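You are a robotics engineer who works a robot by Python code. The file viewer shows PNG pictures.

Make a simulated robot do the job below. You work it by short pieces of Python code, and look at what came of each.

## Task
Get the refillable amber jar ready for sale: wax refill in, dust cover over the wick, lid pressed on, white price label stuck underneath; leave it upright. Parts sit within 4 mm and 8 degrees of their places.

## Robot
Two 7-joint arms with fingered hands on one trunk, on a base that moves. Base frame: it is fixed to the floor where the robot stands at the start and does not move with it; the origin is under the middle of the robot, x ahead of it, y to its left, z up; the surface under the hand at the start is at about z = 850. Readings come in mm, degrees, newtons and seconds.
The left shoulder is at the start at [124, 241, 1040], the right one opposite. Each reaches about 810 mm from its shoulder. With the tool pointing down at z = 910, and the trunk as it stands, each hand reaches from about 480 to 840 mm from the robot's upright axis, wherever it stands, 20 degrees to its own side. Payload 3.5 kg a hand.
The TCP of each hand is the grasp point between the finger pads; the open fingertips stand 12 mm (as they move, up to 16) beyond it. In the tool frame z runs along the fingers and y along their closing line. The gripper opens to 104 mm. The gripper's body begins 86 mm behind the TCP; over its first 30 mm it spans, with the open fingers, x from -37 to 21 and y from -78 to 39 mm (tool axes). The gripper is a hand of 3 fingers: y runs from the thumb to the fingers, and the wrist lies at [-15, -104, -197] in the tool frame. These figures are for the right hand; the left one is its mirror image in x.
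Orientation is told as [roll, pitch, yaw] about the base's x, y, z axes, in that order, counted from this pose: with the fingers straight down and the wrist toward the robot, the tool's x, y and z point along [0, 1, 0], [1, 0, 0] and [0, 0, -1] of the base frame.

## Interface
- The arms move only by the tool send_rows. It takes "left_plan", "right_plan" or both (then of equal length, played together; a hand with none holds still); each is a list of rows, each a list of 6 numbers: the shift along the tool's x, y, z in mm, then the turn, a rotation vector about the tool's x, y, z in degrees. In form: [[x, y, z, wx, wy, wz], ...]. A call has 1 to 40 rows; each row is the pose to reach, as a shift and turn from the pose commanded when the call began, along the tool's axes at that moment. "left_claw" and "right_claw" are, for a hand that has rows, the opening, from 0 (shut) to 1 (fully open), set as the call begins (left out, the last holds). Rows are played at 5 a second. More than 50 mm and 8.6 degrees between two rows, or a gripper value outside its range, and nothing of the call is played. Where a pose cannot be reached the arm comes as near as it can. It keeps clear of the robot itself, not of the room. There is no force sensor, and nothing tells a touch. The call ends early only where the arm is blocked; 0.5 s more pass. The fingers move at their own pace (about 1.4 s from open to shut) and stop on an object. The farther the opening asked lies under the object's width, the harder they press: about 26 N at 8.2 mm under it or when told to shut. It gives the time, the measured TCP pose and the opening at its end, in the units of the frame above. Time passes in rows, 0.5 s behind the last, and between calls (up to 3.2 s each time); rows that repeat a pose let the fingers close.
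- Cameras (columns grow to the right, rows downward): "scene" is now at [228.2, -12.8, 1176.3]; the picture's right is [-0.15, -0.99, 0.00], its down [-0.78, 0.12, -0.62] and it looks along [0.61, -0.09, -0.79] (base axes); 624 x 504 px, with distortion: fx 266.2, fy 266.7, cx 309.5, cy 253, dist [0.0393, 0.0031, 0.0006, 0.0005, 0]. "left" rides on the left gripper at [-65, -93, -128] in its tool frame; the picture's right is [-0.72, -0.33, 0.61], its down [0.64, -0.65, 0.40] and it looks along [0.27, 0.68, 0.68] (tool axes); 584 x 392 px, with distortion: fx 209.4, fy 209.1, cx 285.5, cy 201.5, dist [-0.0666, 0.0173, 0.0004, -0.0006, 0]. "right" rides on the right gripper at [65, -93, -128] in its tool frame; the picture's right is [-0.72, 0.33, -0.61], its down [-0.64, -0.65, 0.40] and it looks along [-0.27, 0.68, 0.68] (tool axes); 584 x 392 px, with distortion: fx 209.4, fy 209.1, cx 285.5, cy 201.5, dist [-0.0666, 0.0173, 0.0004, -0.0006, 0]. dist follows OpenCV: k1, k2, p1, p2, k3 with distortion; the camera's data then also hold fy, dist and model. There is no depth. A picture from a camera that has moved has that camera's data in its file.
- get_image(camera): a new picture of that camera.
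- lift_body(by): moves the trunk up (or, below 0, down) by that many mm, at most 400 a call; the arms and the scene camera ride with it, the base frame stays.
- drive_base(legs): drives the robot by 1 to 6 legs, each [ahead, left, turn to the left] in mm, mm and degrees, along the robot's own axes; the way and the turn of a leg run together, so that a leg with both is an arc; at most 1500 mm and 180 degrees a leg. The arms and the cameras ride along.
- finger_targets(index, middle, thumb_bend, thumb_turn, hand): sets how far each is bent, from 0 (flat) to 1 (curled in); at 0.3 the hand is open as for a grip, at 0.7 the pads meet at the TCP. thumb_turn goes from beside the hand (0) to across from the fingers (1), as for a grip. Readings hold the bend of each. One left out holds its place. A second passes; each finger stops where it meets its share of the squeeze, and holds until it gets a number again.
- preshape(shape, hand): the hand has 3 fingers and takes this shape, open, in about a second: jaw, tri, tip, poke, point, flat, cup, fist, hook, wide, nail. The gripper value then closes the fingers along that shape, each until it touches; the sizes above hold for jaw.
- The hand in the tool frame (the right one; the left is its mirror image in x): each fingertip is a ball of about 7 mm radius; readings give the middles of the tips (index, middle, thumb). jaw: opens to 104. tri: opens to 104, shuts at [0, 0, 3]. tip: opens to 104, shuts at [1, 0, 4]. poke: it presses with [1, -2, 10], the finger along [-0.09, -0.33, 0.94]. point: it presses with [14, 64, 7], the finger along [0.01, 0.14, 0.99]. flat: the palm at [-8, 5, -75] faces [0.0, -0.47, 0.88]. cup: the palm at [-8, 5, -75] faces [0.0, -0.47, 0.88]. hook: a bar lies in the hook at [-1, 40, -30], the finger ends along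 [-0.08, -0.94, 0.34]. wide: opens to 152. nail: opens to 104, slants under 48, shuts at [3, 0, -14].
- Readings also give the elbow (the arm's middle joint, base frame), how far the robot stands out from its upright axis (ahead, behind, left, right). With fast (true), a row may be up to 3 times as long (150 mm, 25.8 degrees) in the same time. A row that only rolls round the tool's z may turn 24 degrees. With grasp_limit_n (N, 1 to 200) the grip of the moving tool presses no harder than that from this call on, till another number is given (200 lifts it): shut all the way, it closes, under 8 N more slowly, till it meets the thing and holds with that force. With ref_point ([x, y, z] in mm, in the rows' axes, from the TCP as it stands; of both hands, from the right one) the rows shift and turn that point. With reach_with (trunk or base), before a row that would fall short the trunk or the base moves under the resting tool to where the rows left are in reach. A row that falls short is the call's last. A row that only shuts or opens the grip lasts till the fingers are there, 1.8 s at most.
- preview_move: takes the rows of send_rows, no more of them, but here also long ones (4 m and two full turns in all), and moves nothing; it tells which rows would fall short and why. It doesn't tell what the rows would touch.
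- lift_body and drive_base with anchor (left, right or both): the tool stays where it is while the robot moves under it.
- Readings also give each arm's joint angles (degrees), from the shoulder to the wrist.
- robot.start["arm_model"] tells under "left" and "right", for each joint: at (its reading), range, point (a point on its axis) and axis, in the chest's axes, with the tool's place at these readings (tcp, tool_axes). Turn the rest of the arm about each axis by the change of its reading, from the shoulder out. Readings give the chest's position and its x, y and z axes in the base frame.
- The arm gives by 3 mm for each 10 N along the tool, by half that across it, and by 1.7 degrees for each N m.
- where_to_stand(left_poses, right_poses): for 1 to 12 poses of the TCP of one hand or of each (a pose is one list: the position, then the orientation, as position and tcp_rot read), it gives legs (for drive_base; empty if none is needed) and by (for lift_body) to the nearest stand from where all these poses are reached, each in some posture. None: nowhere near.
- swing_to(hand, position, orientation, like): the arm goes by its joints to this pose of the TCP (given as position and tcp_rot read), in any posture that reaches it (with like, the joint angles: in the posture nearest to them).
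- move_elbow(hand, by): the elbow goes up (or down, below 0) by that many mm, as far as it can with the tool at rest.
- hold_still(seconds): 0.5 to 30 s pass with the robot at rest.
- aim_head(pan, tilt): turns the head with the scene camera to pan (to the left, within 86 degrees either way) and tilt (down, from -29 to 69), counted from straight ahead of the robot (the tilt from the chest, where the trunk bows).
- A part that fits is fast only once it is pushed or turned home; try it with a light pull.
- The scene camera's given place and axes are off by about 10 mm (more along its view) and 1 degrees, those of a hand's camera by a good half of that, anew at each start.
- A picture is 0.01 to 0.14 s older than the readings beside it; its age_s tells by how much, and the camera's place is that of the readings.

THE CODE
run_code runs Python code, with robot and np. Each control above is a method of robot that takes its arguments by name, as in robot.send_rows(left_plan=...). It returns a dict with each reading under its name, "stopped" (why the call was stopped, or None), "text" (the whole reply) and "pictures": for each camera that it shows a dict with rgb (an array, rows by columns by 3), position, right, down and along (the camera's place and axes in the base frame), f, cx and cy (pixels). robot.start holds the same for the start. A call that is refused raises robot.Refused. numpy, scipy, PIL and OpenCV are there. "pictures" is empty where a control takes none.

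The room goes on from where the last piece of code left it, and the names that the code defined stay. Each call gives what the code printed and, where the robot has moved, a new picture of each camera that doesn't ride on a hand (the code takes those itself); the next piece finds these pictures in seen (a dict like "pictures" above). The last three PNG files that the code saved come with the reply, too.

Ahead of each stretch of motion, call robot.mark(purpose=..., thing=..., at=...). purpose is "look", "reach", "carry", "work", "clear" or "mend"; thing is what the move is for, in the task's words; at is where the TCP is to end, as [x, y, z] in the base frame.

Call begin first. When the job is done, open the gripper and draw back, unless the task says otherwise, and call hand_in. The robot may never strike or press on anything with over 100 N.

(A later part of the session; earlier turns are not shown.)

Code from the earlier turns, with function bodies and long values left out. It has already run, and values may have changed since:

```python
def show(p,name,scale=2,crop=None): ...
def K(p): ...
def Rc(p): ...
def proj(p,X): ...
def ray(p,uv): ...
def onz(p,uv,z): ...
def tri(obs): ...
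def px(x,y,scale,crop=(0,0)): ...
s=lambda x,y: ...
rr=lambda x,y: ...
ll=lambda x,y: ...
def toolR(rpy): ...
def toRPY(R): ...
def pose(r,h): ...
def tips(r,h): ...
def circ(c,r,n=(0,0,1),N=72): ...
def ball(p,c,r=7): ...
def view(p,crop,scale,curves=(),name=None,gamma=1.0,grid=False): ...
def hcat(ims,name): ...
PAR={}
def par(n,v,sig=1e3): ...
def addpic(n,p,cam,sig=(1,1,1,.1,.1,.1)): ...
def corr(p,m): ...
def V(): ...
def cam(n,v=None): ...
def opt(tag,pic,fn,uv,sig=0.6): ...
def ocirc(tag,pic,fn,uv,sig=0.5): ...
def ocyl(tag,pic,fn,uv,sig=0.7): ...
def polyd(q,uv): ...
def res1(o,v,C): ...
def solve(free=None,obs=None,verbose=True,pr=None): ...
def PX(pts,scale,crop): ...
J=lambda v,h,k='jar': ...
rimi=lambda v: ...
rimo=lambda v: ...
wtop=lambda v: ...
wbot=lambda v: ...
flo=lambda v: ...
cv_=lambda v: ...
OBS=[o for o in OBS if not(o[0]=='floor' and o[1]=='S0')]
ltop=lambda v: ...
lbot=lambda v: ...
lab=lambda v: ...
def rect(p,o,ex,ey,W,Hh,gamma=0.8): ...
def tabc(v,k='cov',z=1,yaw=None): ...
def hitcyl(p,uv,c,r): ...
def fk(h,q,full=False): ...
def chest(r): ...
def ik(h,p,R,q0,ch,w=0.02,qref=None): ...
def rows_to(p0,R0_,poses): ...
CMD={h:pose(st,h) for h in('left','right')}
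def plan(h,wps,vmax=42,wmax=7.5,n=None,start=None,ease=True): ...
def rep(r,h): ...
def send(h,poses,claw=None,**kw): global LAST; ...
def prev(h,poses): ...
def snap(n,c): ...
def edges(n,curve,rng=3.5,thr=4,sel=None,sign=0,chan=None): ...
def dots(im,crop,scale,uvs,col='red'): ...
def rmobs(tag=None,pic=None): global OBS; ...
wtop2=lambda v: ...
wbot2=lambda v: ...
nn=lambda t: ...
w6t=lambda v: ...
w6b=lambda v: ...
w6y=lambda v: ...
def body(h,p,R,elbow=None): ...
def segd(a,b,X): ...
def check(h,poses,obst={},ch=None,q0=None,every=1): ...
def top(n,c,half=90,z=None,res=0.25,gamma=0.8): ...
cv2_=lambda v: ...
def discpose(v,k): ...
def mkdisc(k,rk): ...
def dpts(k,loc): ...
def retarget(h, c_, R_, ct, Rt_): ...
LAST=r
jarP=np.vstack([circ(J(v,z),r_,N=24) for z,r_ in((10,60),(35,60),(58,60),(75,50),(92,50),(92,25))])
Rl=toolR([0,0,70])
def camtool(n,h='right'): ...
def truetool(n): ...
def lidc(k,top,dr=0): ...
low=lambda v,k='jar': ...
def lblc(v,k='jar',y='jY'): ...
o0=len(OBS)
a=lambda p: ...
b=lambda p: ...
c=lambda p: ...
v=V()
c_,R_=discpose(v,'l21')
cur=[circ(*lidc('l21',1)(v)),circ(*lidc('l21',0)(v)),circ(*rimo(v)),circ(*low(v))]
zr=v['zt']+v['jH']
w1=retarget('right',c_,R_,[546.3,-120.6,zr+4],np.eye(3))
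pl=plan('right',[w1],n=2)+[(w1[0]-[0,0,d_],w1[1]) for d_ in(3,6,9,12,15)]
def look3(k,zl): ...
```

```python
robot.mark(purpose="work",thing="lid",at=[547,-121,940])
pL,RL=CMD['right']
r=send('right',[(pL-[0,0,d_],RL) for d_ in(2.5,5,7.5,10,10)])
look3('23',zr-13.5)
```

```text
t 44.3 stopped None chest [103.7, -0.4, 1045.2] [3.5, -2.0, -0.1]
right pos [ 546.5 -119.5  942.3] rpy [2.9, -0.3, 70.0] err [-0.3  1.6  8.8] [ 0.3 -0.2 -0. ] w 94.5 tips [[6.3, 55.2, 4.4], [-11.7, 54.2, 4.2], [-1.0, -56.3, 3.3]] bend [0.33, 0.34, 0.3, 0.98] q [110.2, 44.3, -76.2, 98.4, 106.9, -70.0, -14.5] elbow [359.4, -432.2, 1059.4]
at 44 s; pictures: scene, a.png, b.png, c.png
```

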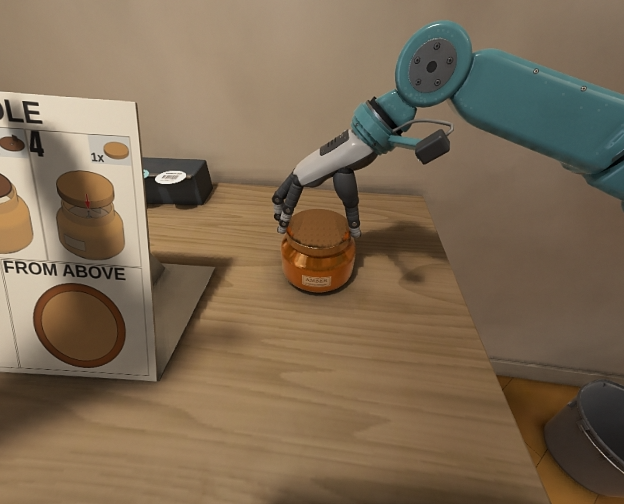

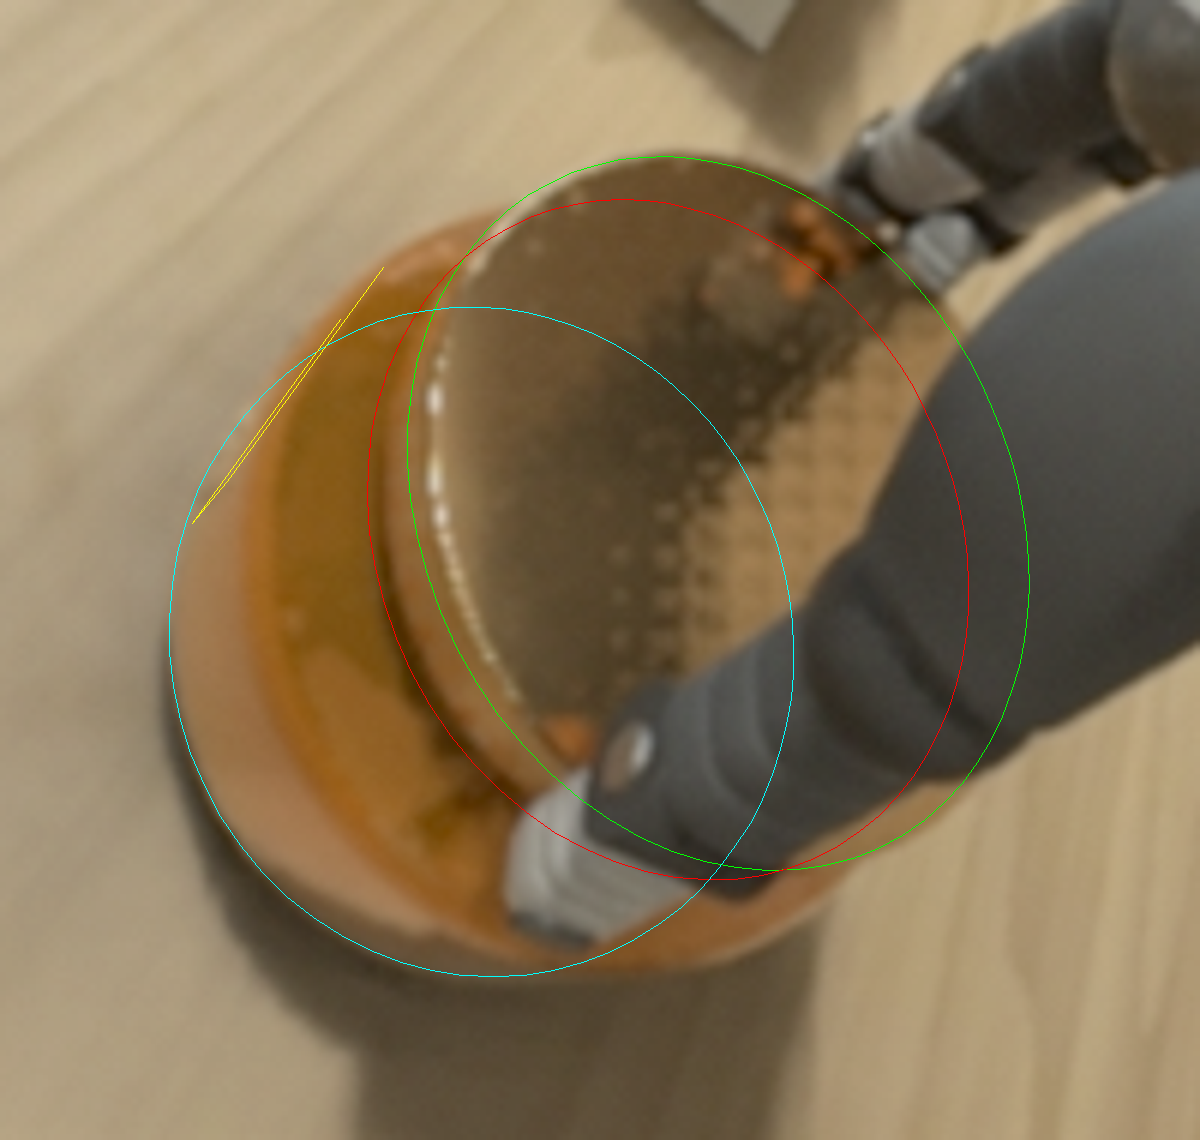

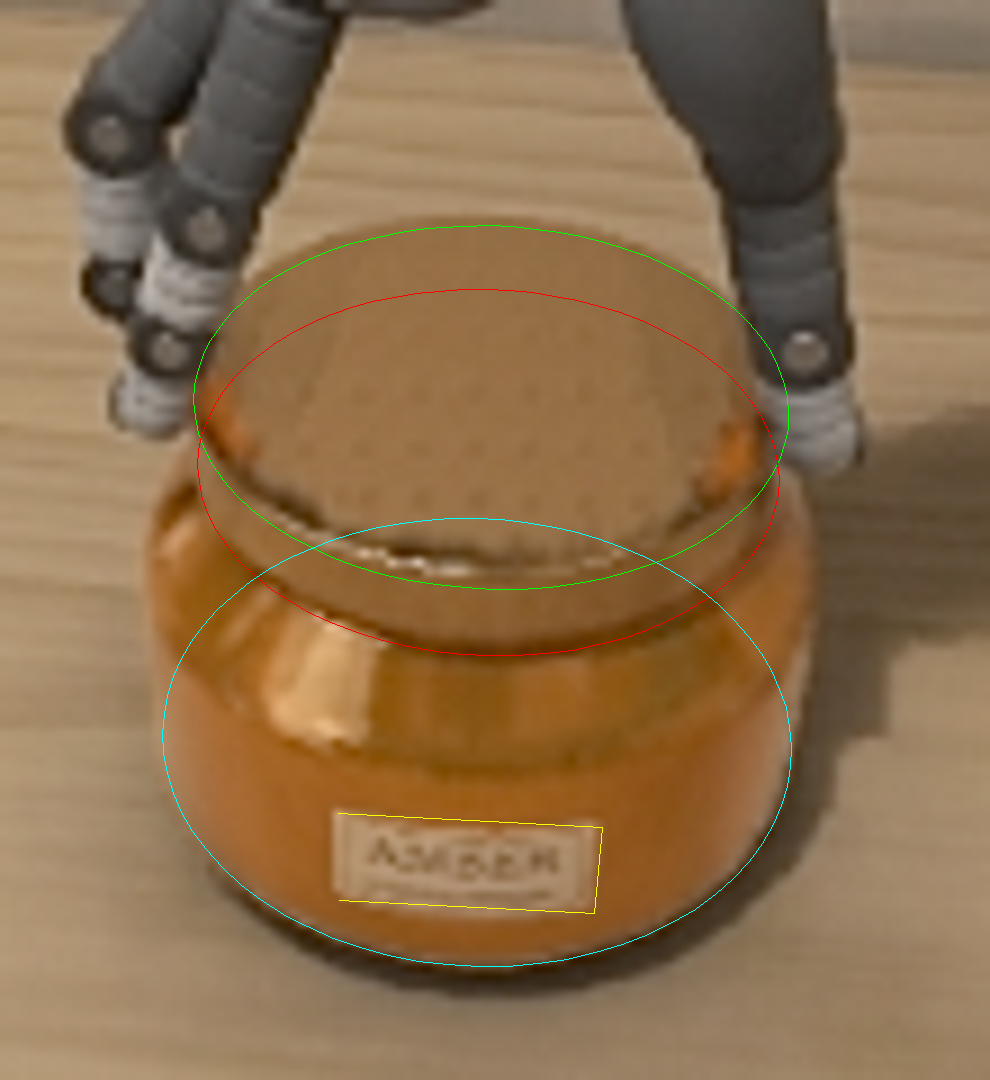

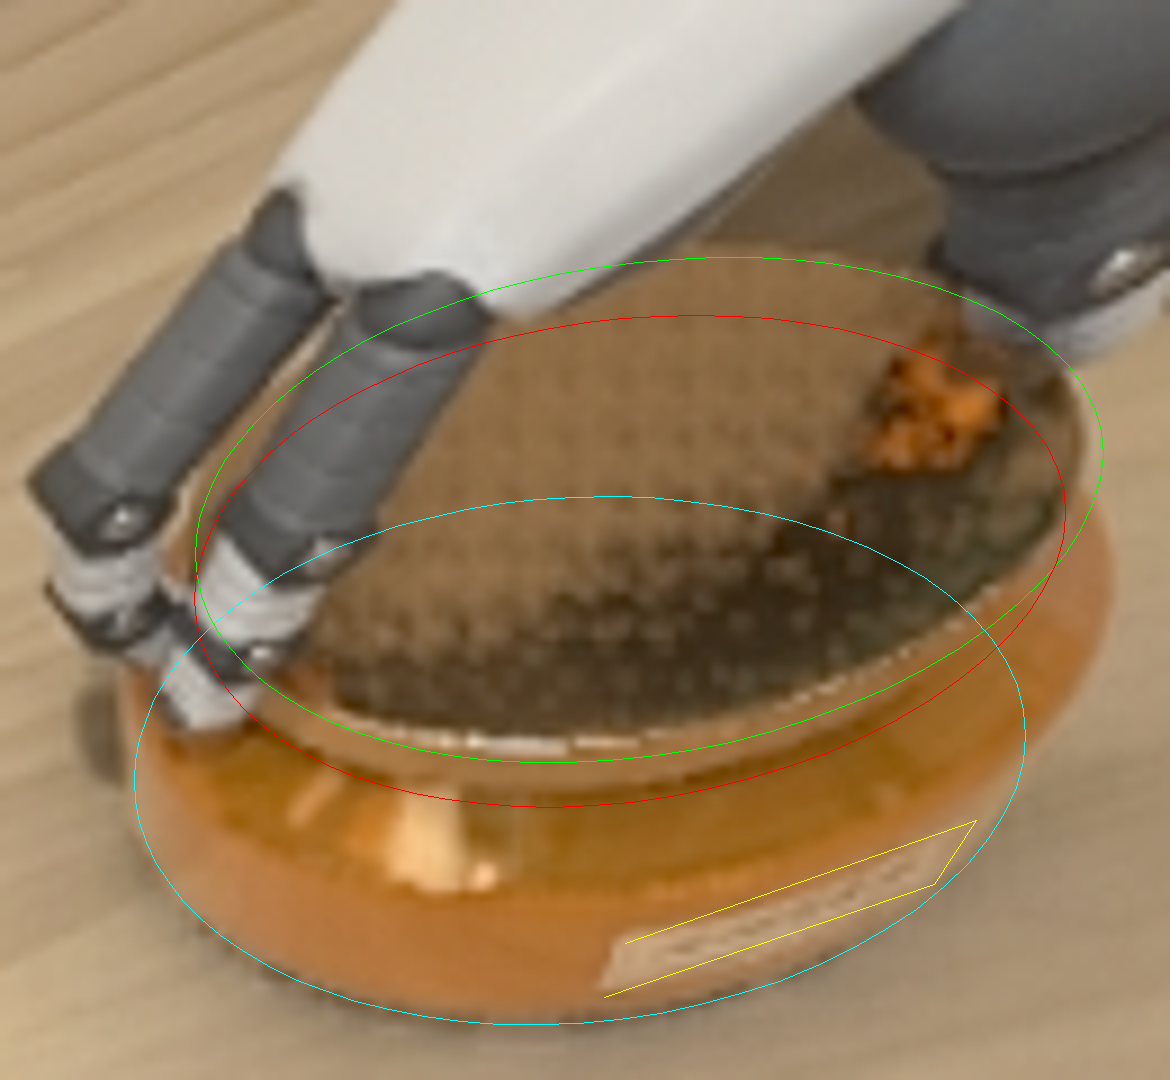

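```python
r=send('right',[(pL-[0,0,d_],RL) for d_ in(12,14,14)])
r=send('right',[(pL-[0,0,d_],RL) for d_ in(7,1,-3,-7)])
look3('24',zr-11.5+7)
```

```text
t 45.0 stopped None chest [103.6, 0.2, 1044.3] [3.5, -2.0, -0.1]
right pos [ 546.7 -119.4  941.8] rpy [2.7, -0.5, 70.0] err [-0.1  1.7 12.3] [ 0.4 -0.5 -0. ] w 94.6 tips [[6.3, 55.2, 4.4], [-11.7, 54.2, 4.2], [-1.0, -56.3, 3.3]] bend [0.33, 0.34, 0.3, 0.98] q [110.1, 44.3, -76.1, 98.3, 106.8, -69.9, -14.6] elbow [359.4, -432.2, 1059.4]
t 46.1 stopped None chest [104.7, -0.8, 1043.6] [3.5, -2.0, -0.1]
right pos [ 545.4 -120.8  950.6] rpy [3.1, -0.2, 70.1] err [-1.4  0.3  0.1] [0.3 0.  0.1] w 94.1 tips [[5.9, 53.8, 3.8], [-11.7, 54.2, 4.2], [-1.0, -56.3, 3.3]] bend [0.34, 0.34, 0.3, 0.98] q [111.1, 43.8, -75.3, 97.7, 107.5, -71.6, -14.1] elbow [361.4, -430.8, 1063.6]
at 46 s; pictures: scene, a.png, b.png, c.png
```

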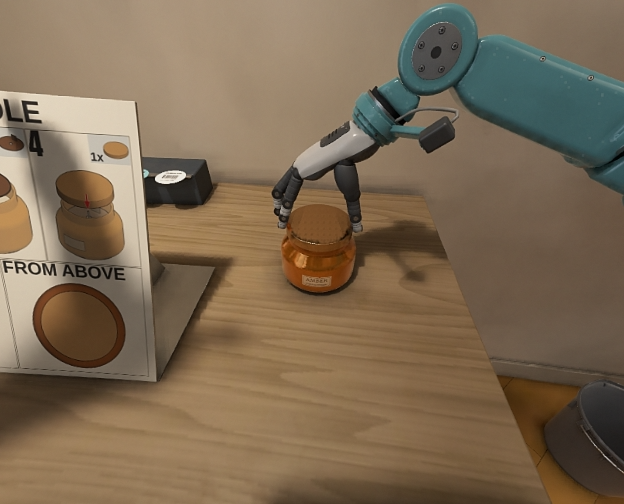

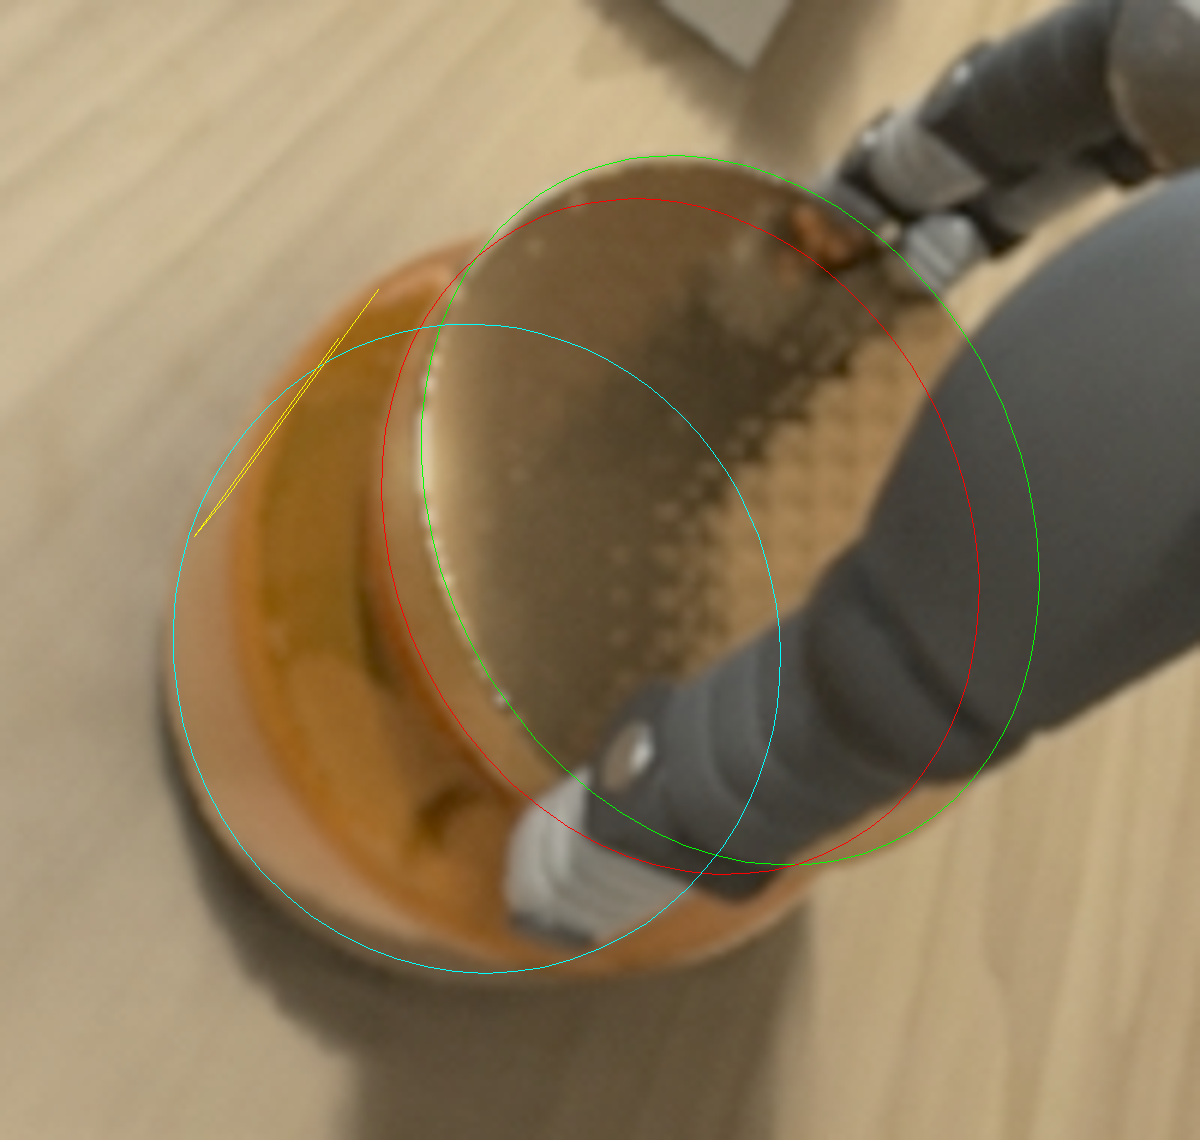

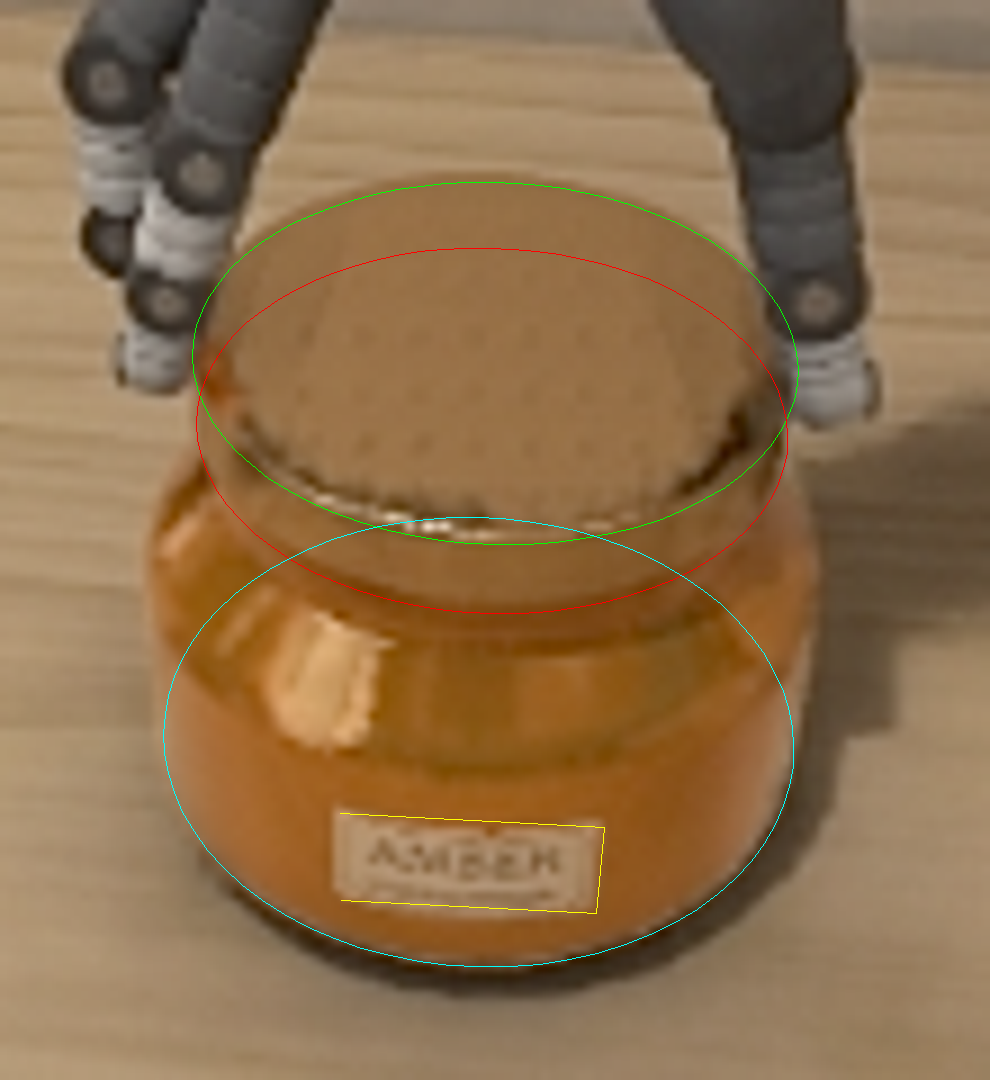

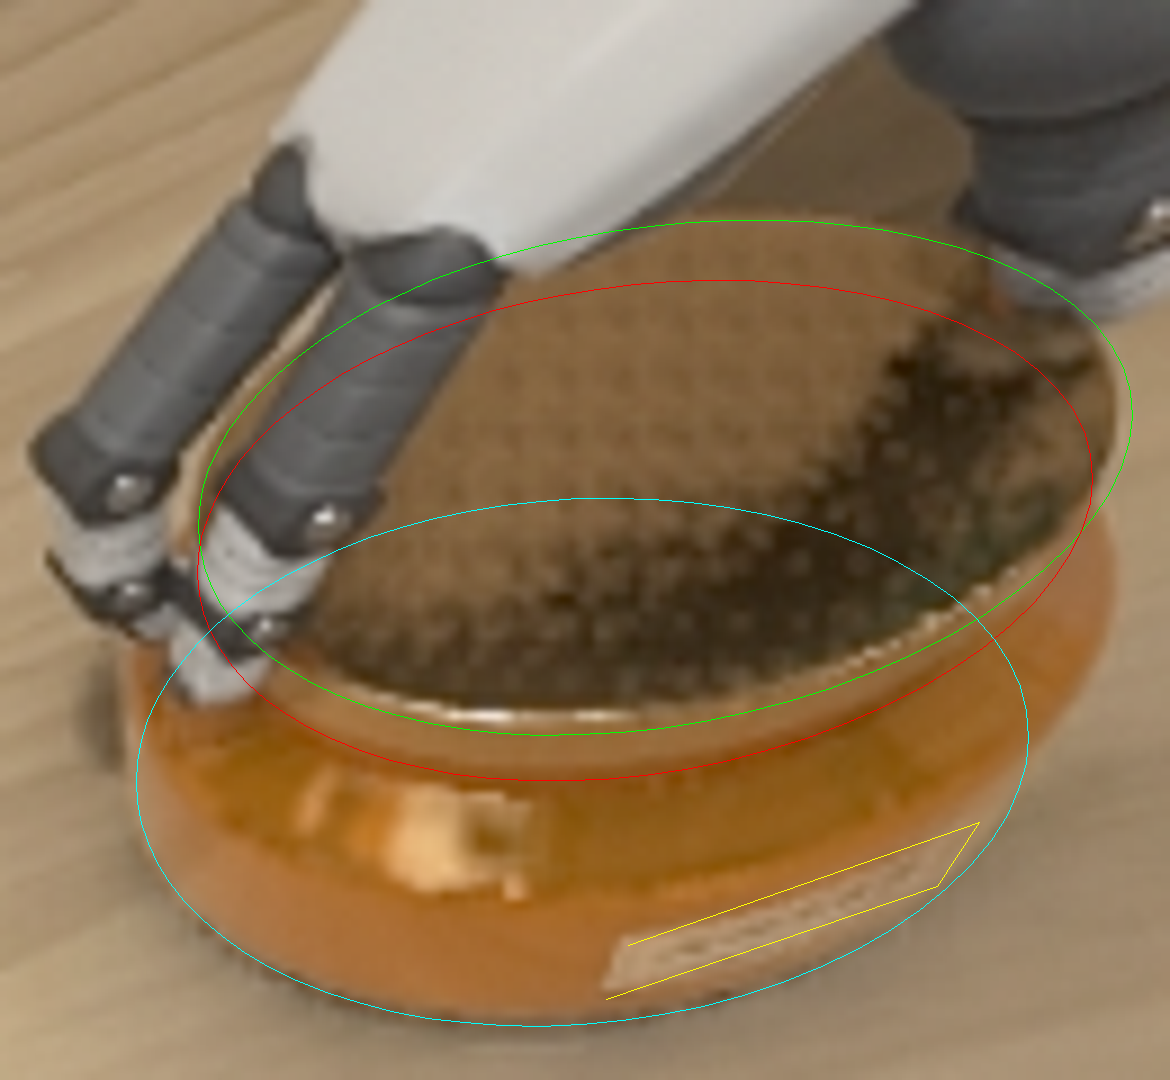

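```python
robot.mark(purpose="mend",thing="lid",at=[546,-121,952])
r=send('right',[(pL-[0,0,d_],RL) for d_ in(-3,0,1.5)])
Rp=toolR([0,0,70])
r=send('right',[(pL-[0,0,1],RL),(pL+[0,0,1],RL),(np.array([546.5,-121.5,955]),toolR([1.5,0,70])),(np.array([546,-122,964]),Rp)],claw=0.78)
look3('25',zr-11.5)
```

```text
t 47.1 stopped None chest [104.8, -0.9, 1043.6] [3.5, -2.0, -0.1]
right pos [ 548.2 -121.1  942.4] rpy [3.1, -0.1, 70.2] err [ 1.4 -0.   0.4] [0.2 0.  0.2] w 94.1 tips [[5.9, 53.8, 3.8], [-11.7, 54.2, 4.2], [-1.0, -56.3, 3.3]] bend [0.34, 0.34, 0.3, 0.98] q [110.1, 44.0, -75.5, 98.0, 106.9, -70.9, -14.3] elbow [362.2, -430.9, 1057.2]
t 49.5 stopped None chest [104.8, -0.9, 1043.6] [3.5, -2.0, -0.1]
right pos [ 546.2 -121.8  962.8] rpy [0.4, 0.0, 70.1] err [ 0.2  0.2 -1.2] [0.1 0.4 0.1] w 119.1 tips [[6.1, 65.8, -2.0], [-10.4, 67.3, 0.0], [0.1, -65.8, -3.2]] bend [0.26, 0.26, 0.06, 0.98] q [112.6, 44.1, -74.5, 99.3, 105.9, -72.5, -12.9] elbow [358.8, -431.3, 1070.9]
at 50 s; pictures: scene, a.png, b.png, c.png
```

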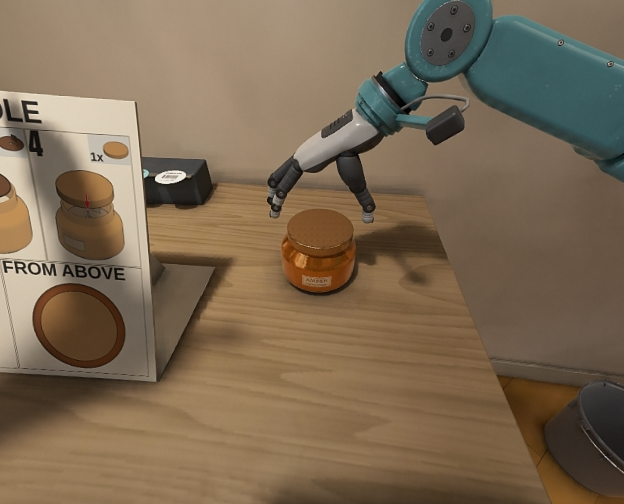

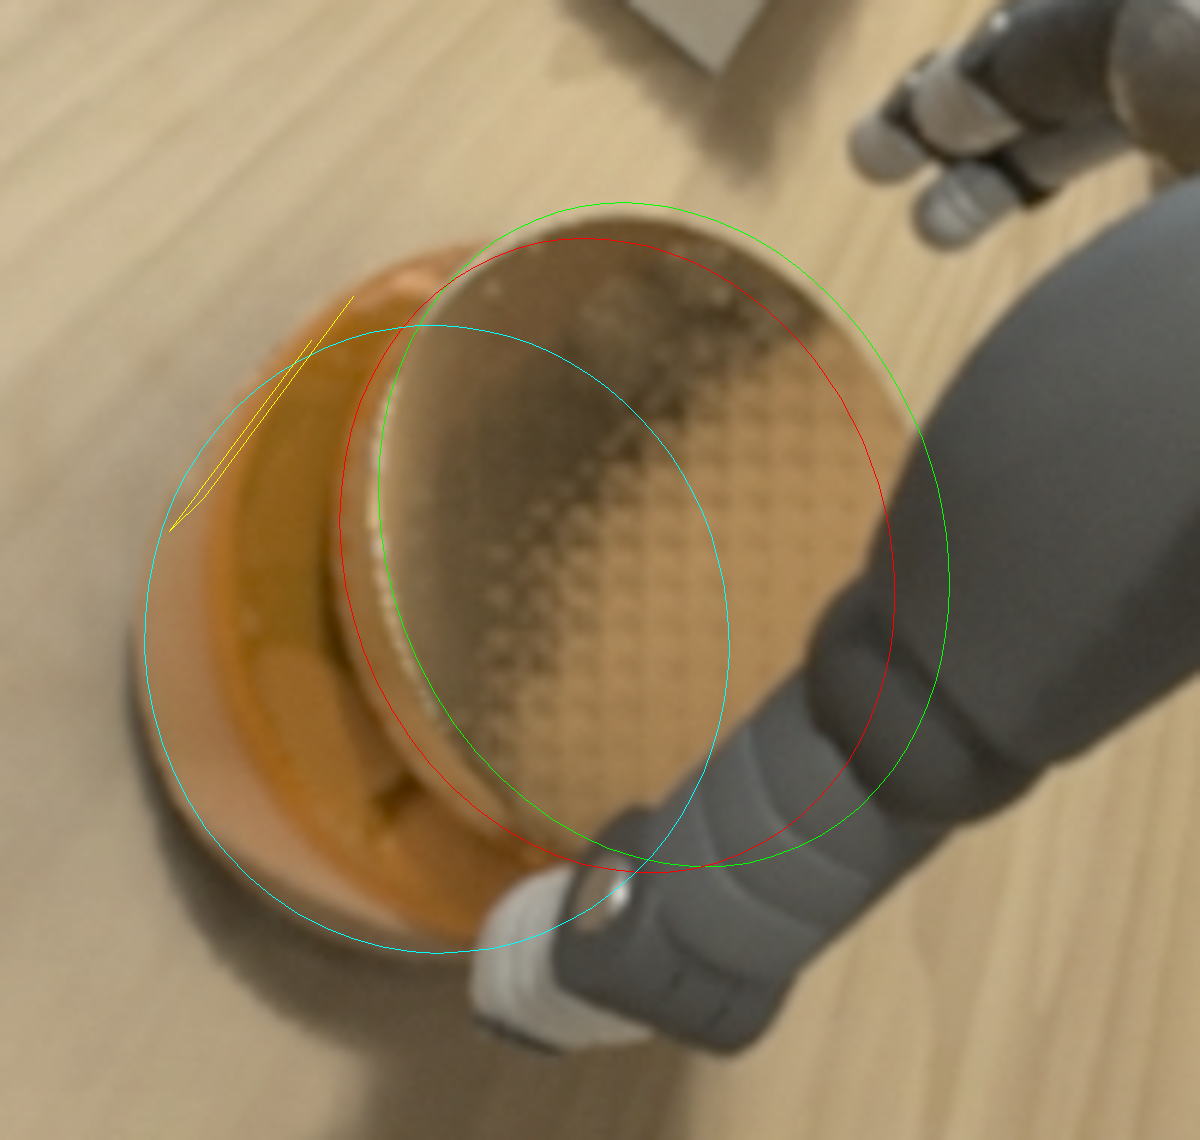

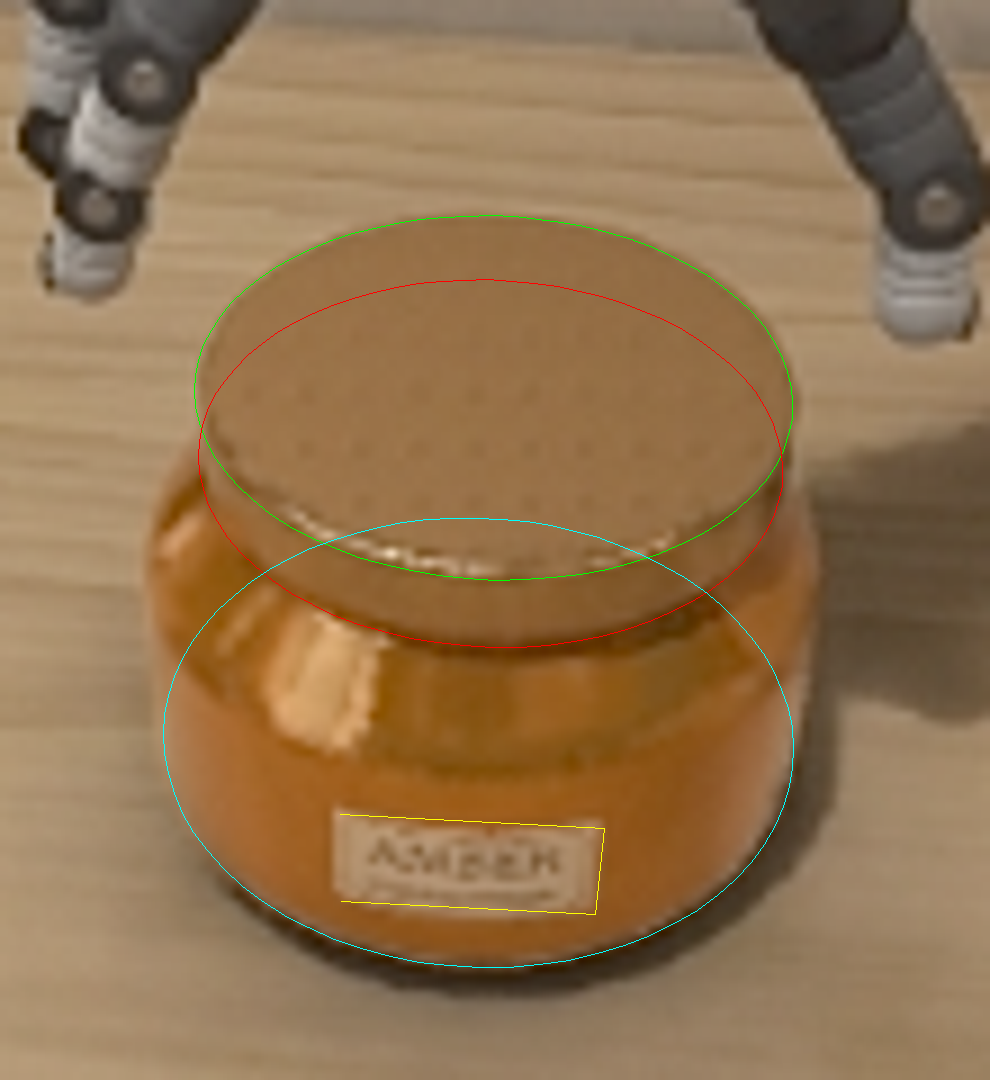

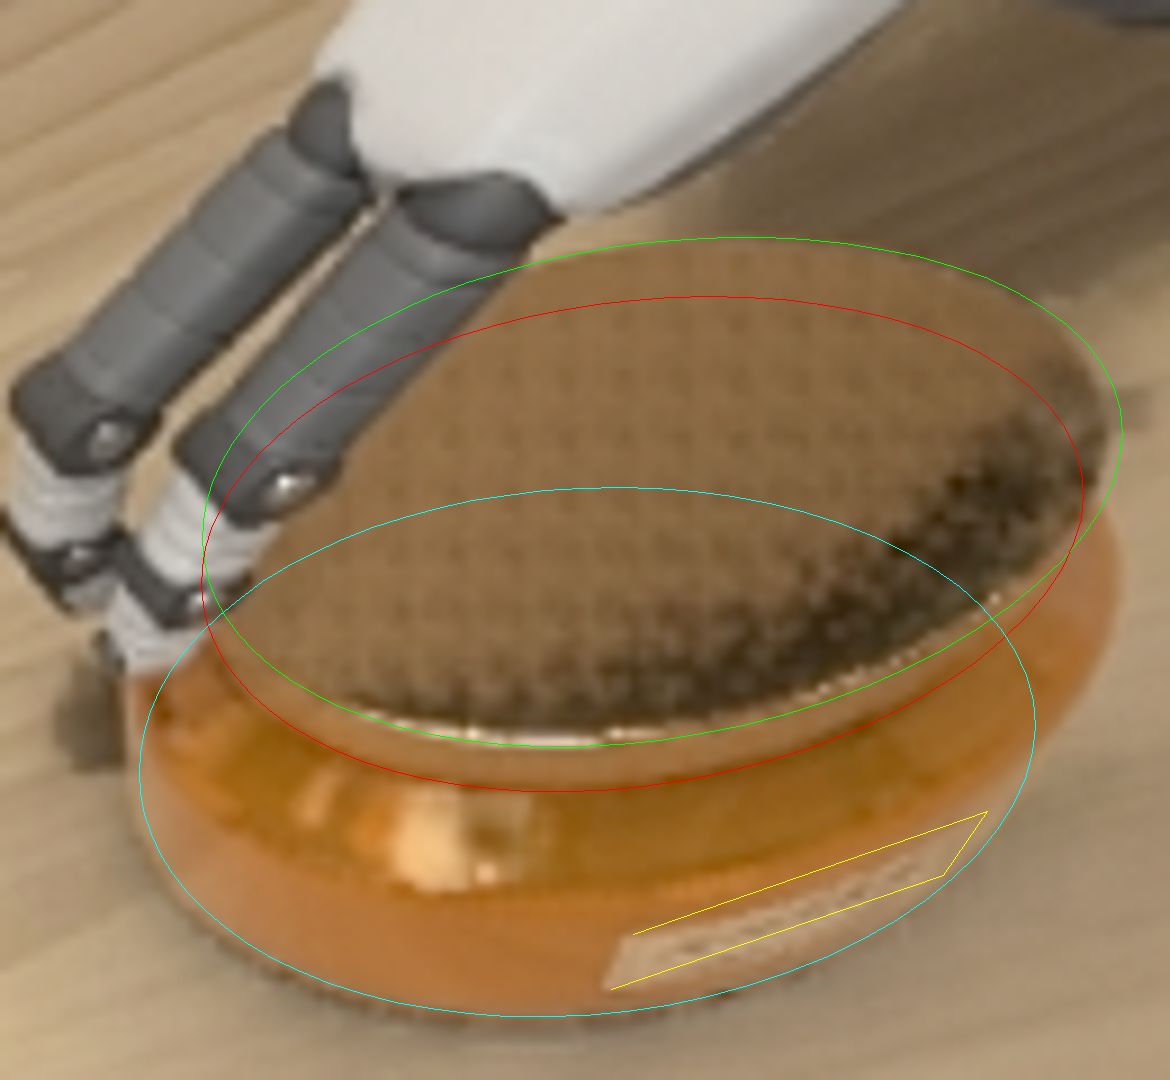

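```python
robot.mark(purpose="work",thing="lid",at=[546,-122,952])
r=send('right',[CMD['right']],claw=0.0)
r=send('right',[(np.array([546,-122,z]),Rp) for z in(957,952,947,942,938,938)])
look3('26',zr-11.5)
```

```text
t 54.0 stopped None chest [104.9, -0.9, 1043.6] [3.5, -2.0, -0.1]
right pos [ 546.3 -121.8  962.6] rpy [0.4, 0.0, 70.1] err [ 0.3  0.2 -1.4] [0.1 0.4 0.1] w 0.1 tips [[6.7, 2.7, 3.3], [-11.7, 2.4, 3.5], [0.6, -6.5, 2.9]] bend [0.7, 0.71, 0.7, 1.0] q [112.6, 44.1, -74.5, 99.3, 105.9, -72.4, -12.9] elbow [357.1, -432.4, 1069.8]
t 55.4 stopped None chest [103.2, 0.2, 1044.6] [3.5, -2.0, -0.1]
right pos [ 545.1 -119.9  954.8] rpy [-0.1, -1.1, 69.9] err [-0.9  2.1 16.8] [ 1.  -0.5 -0.1] w 0.1 tips [[5.7, 0.6, 3.4], [-9.4, 1.3, 2.6], [-1.1, -2.4, 1.1]] bend [0.71, 0.72, 0.72, 1.0] q [111.6, 44.9, -75.7, 100.3, 105.3, -69.6, -13.4] elbow [353.7, -434.2, 1067.6]
at 55 s; pictures: scene, a.png, b.png, c.png
```

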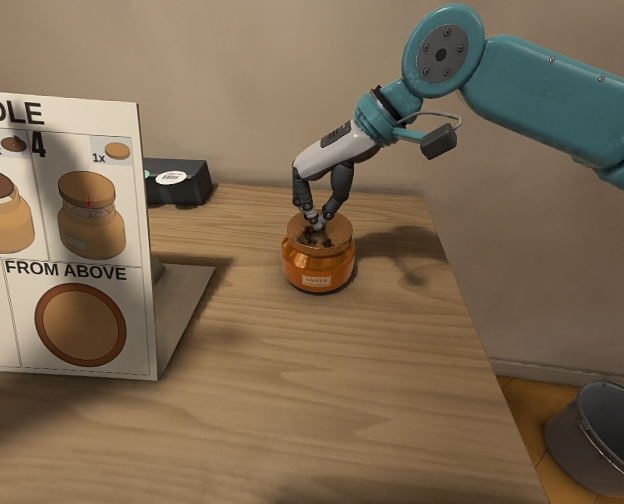

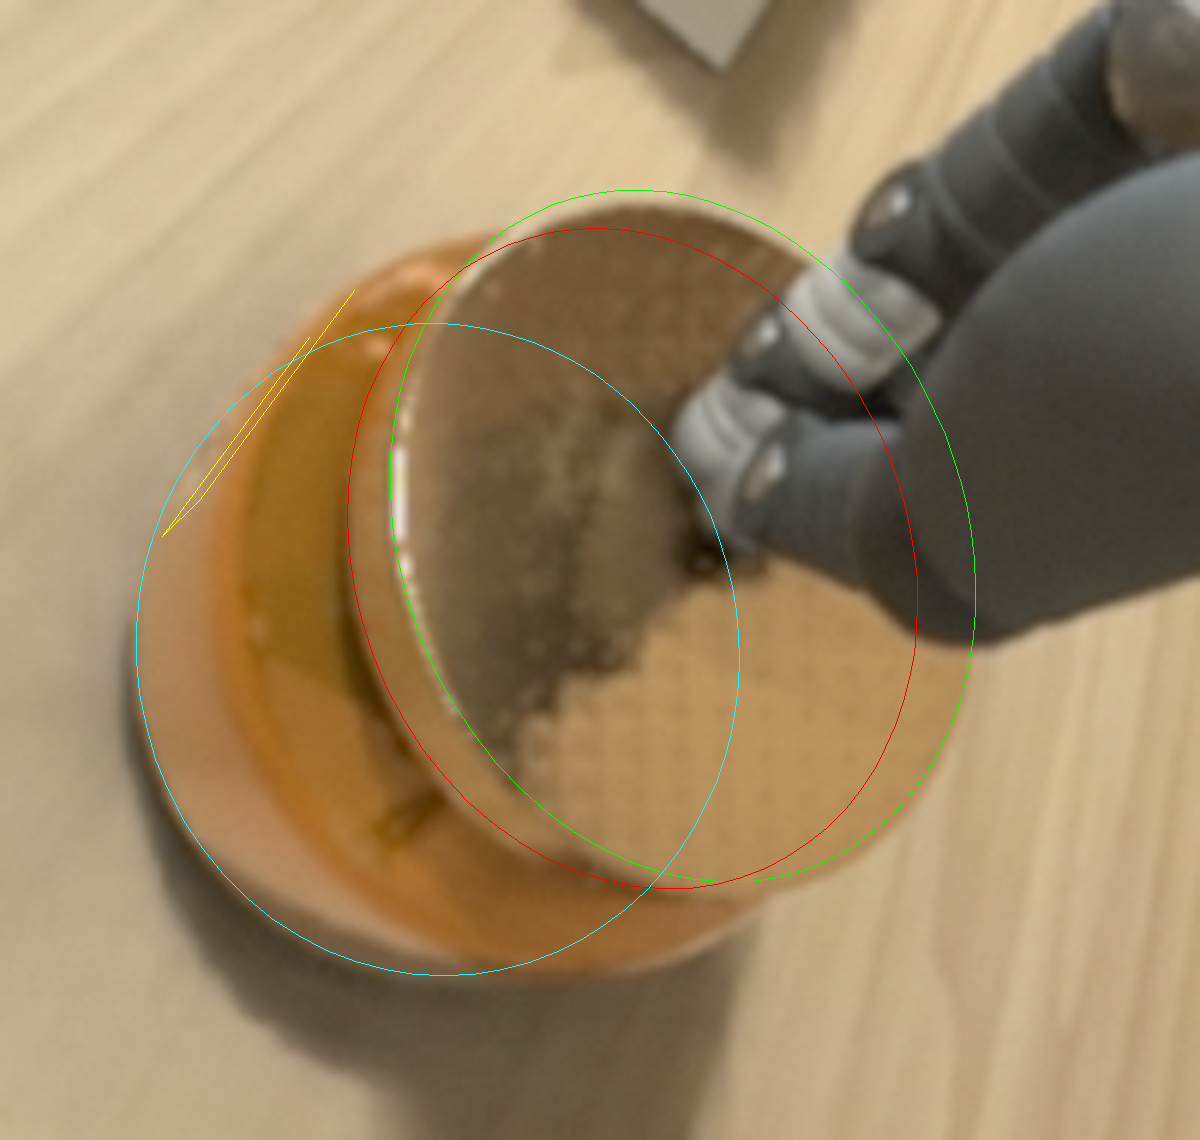

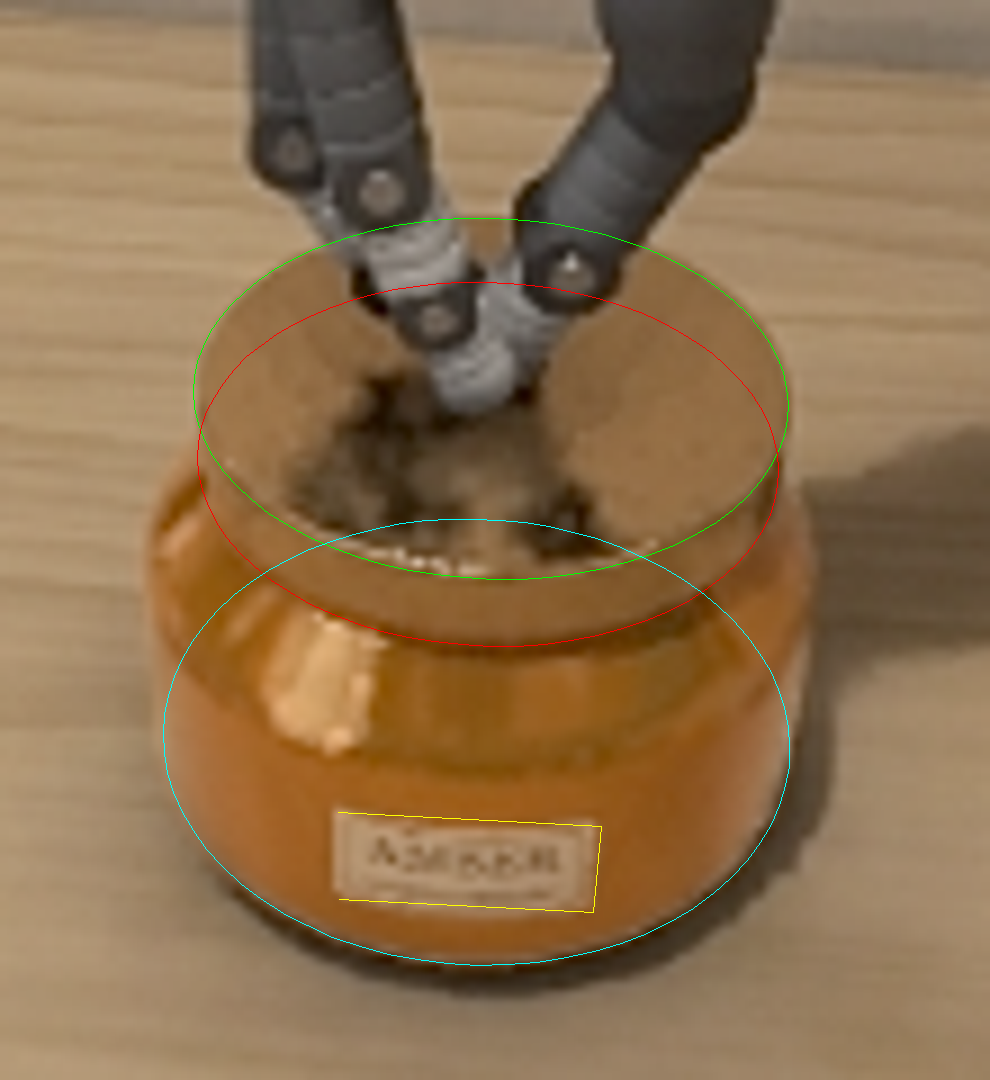

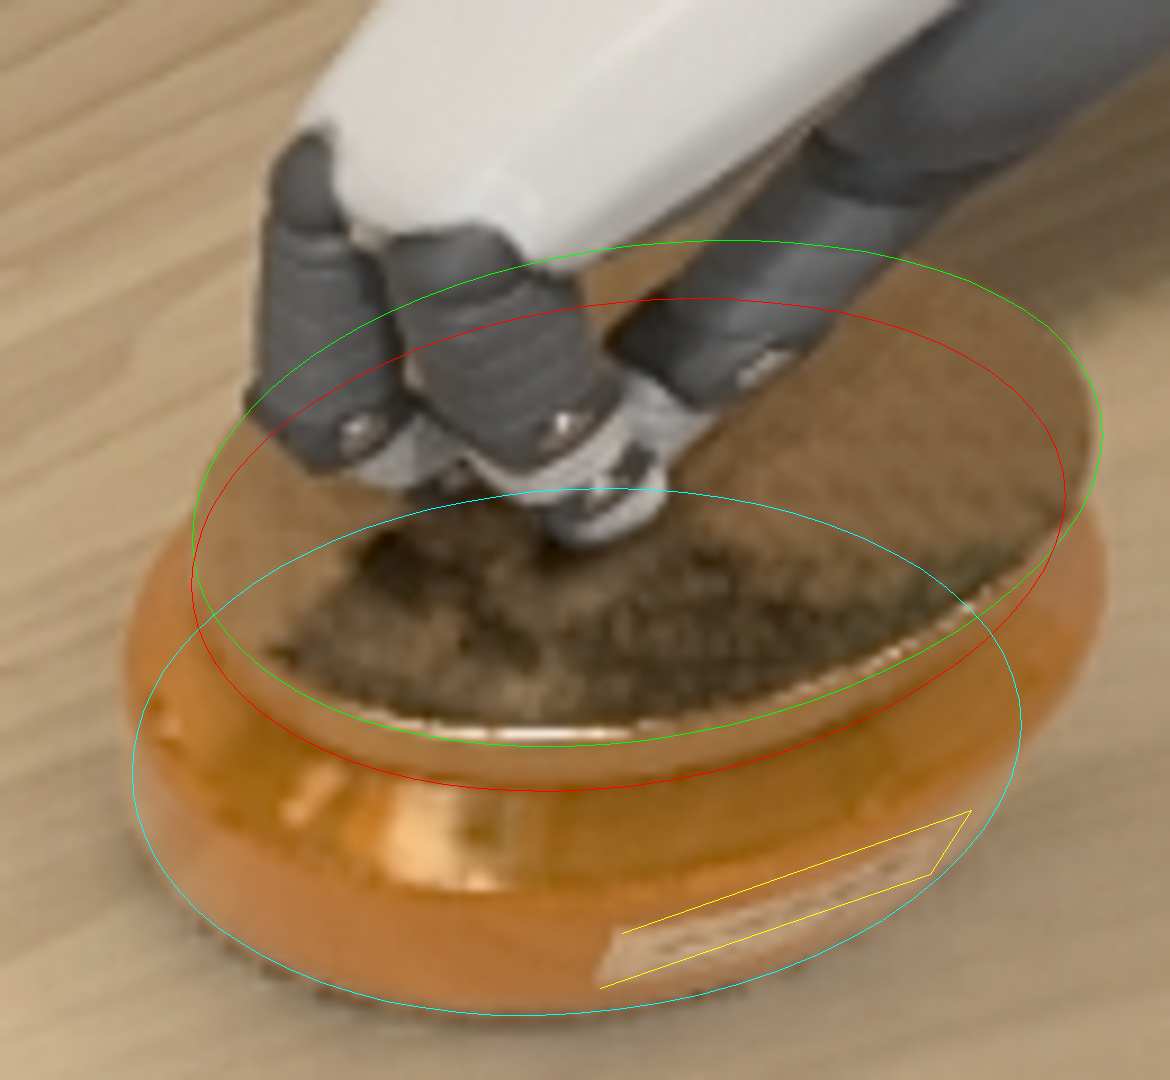

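```python
v=V();LAB=v['white'].copy()
def Rflat(psi,pitch=0,up=True):
    a=np.radians(psi);b=np.radians(pitch);z=np.array([np.cos(a)*np.cos(b),np.sin(a)*np.cos(b),-np.sin(b)]);u=np.array([np.cos(a)*np.sin(b),np.sin(a)*np.sin(b),np.cos(b)])
    y=-u if up else u;return np.c_[np.cross(y,z),y,z]
bu=np.array([np.cos(np.radians(-16)),np.sin(np.radians(-16)),0]);bw=np.array([-bu[1],bu[0],0])
blkP=np.array([np.array([802,80,850.])+bu*a_+bw*b_+[0,0,c_] for a_ in np.linspace(0,78,5) for b_ in np.linspace(0,157,9) for c_ in np.linspace(0,74,5)])
qn=np.array(LAST['right_joint angles'])
for psi in(15,25,35,45,55):
    R=Rflat(psi);p=LAB-20*np.array([np.cos(np.radians(10)),np.sin(np.radians(10)),0])-R[:,2]*3
    print(psi,end=' ');check('right',[(p,R)],{'jar':jarP,'blk':blkP},q0=[105,10,-80,50,70,-40,-130])
print('lay')
for c_,phi in(([640,-260],0),([640,-260],20),([620,-260],30),([430,-130],70),([430,-130],90),([470,-240],60)):
    for al in(35,45):
        R=Rflat(phi,al,False);edge=np.r_[c_,851]+30*np.array([np.cos(np.radians(phi)),np.sin(np.radians(phi)),0]);p=edge-R[:,2]*53
        print(c_,phi,al,end=' ');check('right',[(p,R)],{'jar':jarP},q0=[100,45,-80,110,60,-30,50])
```

```text
15 code46:11: UserWarning: Gimbal lock detected. Setting third angle to zero since it is not possible to uniquely determine all angles.
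  print(psi,end=' ');check('right',[(p,R)],{'jar':jarP,'blk':blkP},q0=[105,10,-80,50,70,-40,-130])
0 [778. 119. 925.] [165.  90.   0.] q [ 108.  -15.  -95.   42.   52.  -51. -122.] e 0.0 0.0 {'card': (-3, 'fore'), 'jar': (51, 'fore'), 'blk': (75, 'palm'), 'table': (33, 'palm'), 'wall': (181, 'palm')}
25 0 [778. 119. 925.] [155.  90.   0.] q [ 107.   -8.  -93.   49.   56.  -46. -132.] e 0.0 0.0 {'card': (22, 'fore'), 'jar': (38, 'fore'), 'blk': (69, 'palm'), 'table': (33, 'palm'), 'wall': (166, 'cam')}
35 0 [778. 118. 925.] [145.  90.   0.] q [ 106.   -4.  -90.   50.   65.  -40. -150.] e 0.0 0.0 {'card': (49, 'fore'), 'jar': (32, 'fore'), 'blk': (62, 'palm'), 'table': (33, 'palm'), 'wall': (139, 'cam')}
45 0 [778. 118. 925.] [135.  90.   0.] q [ 108.   -2.  -96.   47.   89.  -33. -172.] e 0.6 0.4 {'card': (79, 'fore'), 'jar': (35, 'fore'), 'blk': (55, 'palm'), 'table': (33, 'palm'), 'wall': (112, 'cam')}
55 0 [779. 117. 925.] [125.  90.   0.] q [ 110.    1. -101.   54.   90.  -28. -172.] e 11.5 7.6 {'card': (108, 'fore'), 'jar': (36, 'fore'), 'blk': (47, 'palm'), 'table': (33, 'palm'), 'wall': (85, 'cam')}
lay
[640, -260] 0 35 0 [ 627. -260.  881.] [  0. -55.   0.] q [ 70.  65. -76. 126. -30. -61.  99.] e 0.0 0.0 {'card': (269, 'cam'), 'jar': (30, 'cam'), 'table': (-1, 'cam'), 'wall': (182, 'palm')}
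[640, -260] 0 45 0 [ 633. -260.  888.] [  0. -45.   0.] q [ 77.  65. -75. 127.  -8. -60.  88.] e 0.0 0.0 {'card': (262, 'cam'), 'jar': (24, 'cam'), 'table': (36, 'cam'), 'wall': (167, 'palm')}
[640, -260] 20 35 0 [ 627. -265.  881.] [ -0. -55.  20.] q [ 25.  51. -13. 118.  16. -17.  37.] e 0.0 0.0 {'card': (335, 'cam'), 'jar': (83, 'palm'), 'table': (-55, 'fore'), 'wall': (166, 'palm')}
[640, -260] 20 45 0 [ 633. -263.  888.] [  0. -45.  20.] q [ 60.  72. -53. 119.   3. -24.  73.] e 0.0 0.0 {'card': (326, 'cam'), 'jar': (80, 'cam'), 'table': (36, 'cam'), 'wall': (153, 'palm')}
[620, -260] 30 35 0 [ 608. -267.  881.] [  0. -55.  30.] q [ 26.  65. -19. 115.  36.  -1.  28.] e 0.0 0.0 {'card': (366, 'palm'), 'jar': (93, 'palm'), 'table': (-1, 'cam'), 'wall': (174, 'palm')}
[620, -260] 30 45 0 [ 614. -264.  888.] [  0. -45.  30.] q [ 55.  75. -48. 116.  25.  -8.  51.] e 0.0 0.0 {'card': (356, 'palm'), 'jar': (92, 'palm'), 'table': (36, 'cam'), 'wall': (163, 'palm')}
[430, -130] 70 35 0 [ 425. -143.  881.] [ -0. -55.  70.] q [ 85.  84. -97. 130.  25.  29.  41.] e 0.0 0.0 {'card': (272, 'palm'), 'jar': (69, 'palm'), 'table': (-1, 'cam'), 'wall': (317, 'fore')}
[430, -130] 70 45 0 [ 427. -137.  888.] [  0. -45.  70.] q [ 16.  44.   4. 134. 104. -54. -41.] e 0.0 0.0 {'card': (254, 'palm'), 'jar': (64, 'palm'), 'table': (-83, 'fore'), 'wall': (317, 'fore')}
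[430, -130] 90 35 0 [ 430. -143.  881.] [  0. -55.  90.] q [  98.   73. -105.  113.    8.   51.   61.] e 0.0 0.0 {'card': (270, 'palm'), 'jar': (49, 'palm'), 'table': (-1, 'cam'), 'wall': (238, 'fore')}
[430, -130] 90 45 0 [ 430. -137.  888.] [  0. -45.  90.] q [ 111.   73. -112.  117.   -2.   44.   74.] e 0.0 0.0 {'card': (252, 'palm'), 'jar': (46, 'palm'), 'table': (36, 'cam'), 'wall': (242, 'fore')}
[470, -240] 60 35 0 [ 463. -252.  881.] [  0. -55.  60.] q [ 84.  93. -95. 118.  23.  41.  47.] e 0.0 0.0 {'card': (372, 'palm'), 'jar': (128, 'palm'), 'table': (-1, 'cam'), 'wall': (277, 'wrist')}
[470, -240] 60 45 0 [ 466. -246.  888.] [ -0. -45.  60.] q [ 83.  95. -85. 122.   4.  31.  70.] e 0.0 0.0 {'card': (355, 'palm'), 'jar': (116, 'palm'), 'table': (36, 'cam'), 'wall': (274, 'wrist')}
at 55 s; pictures: none, as the robot has not moved
```

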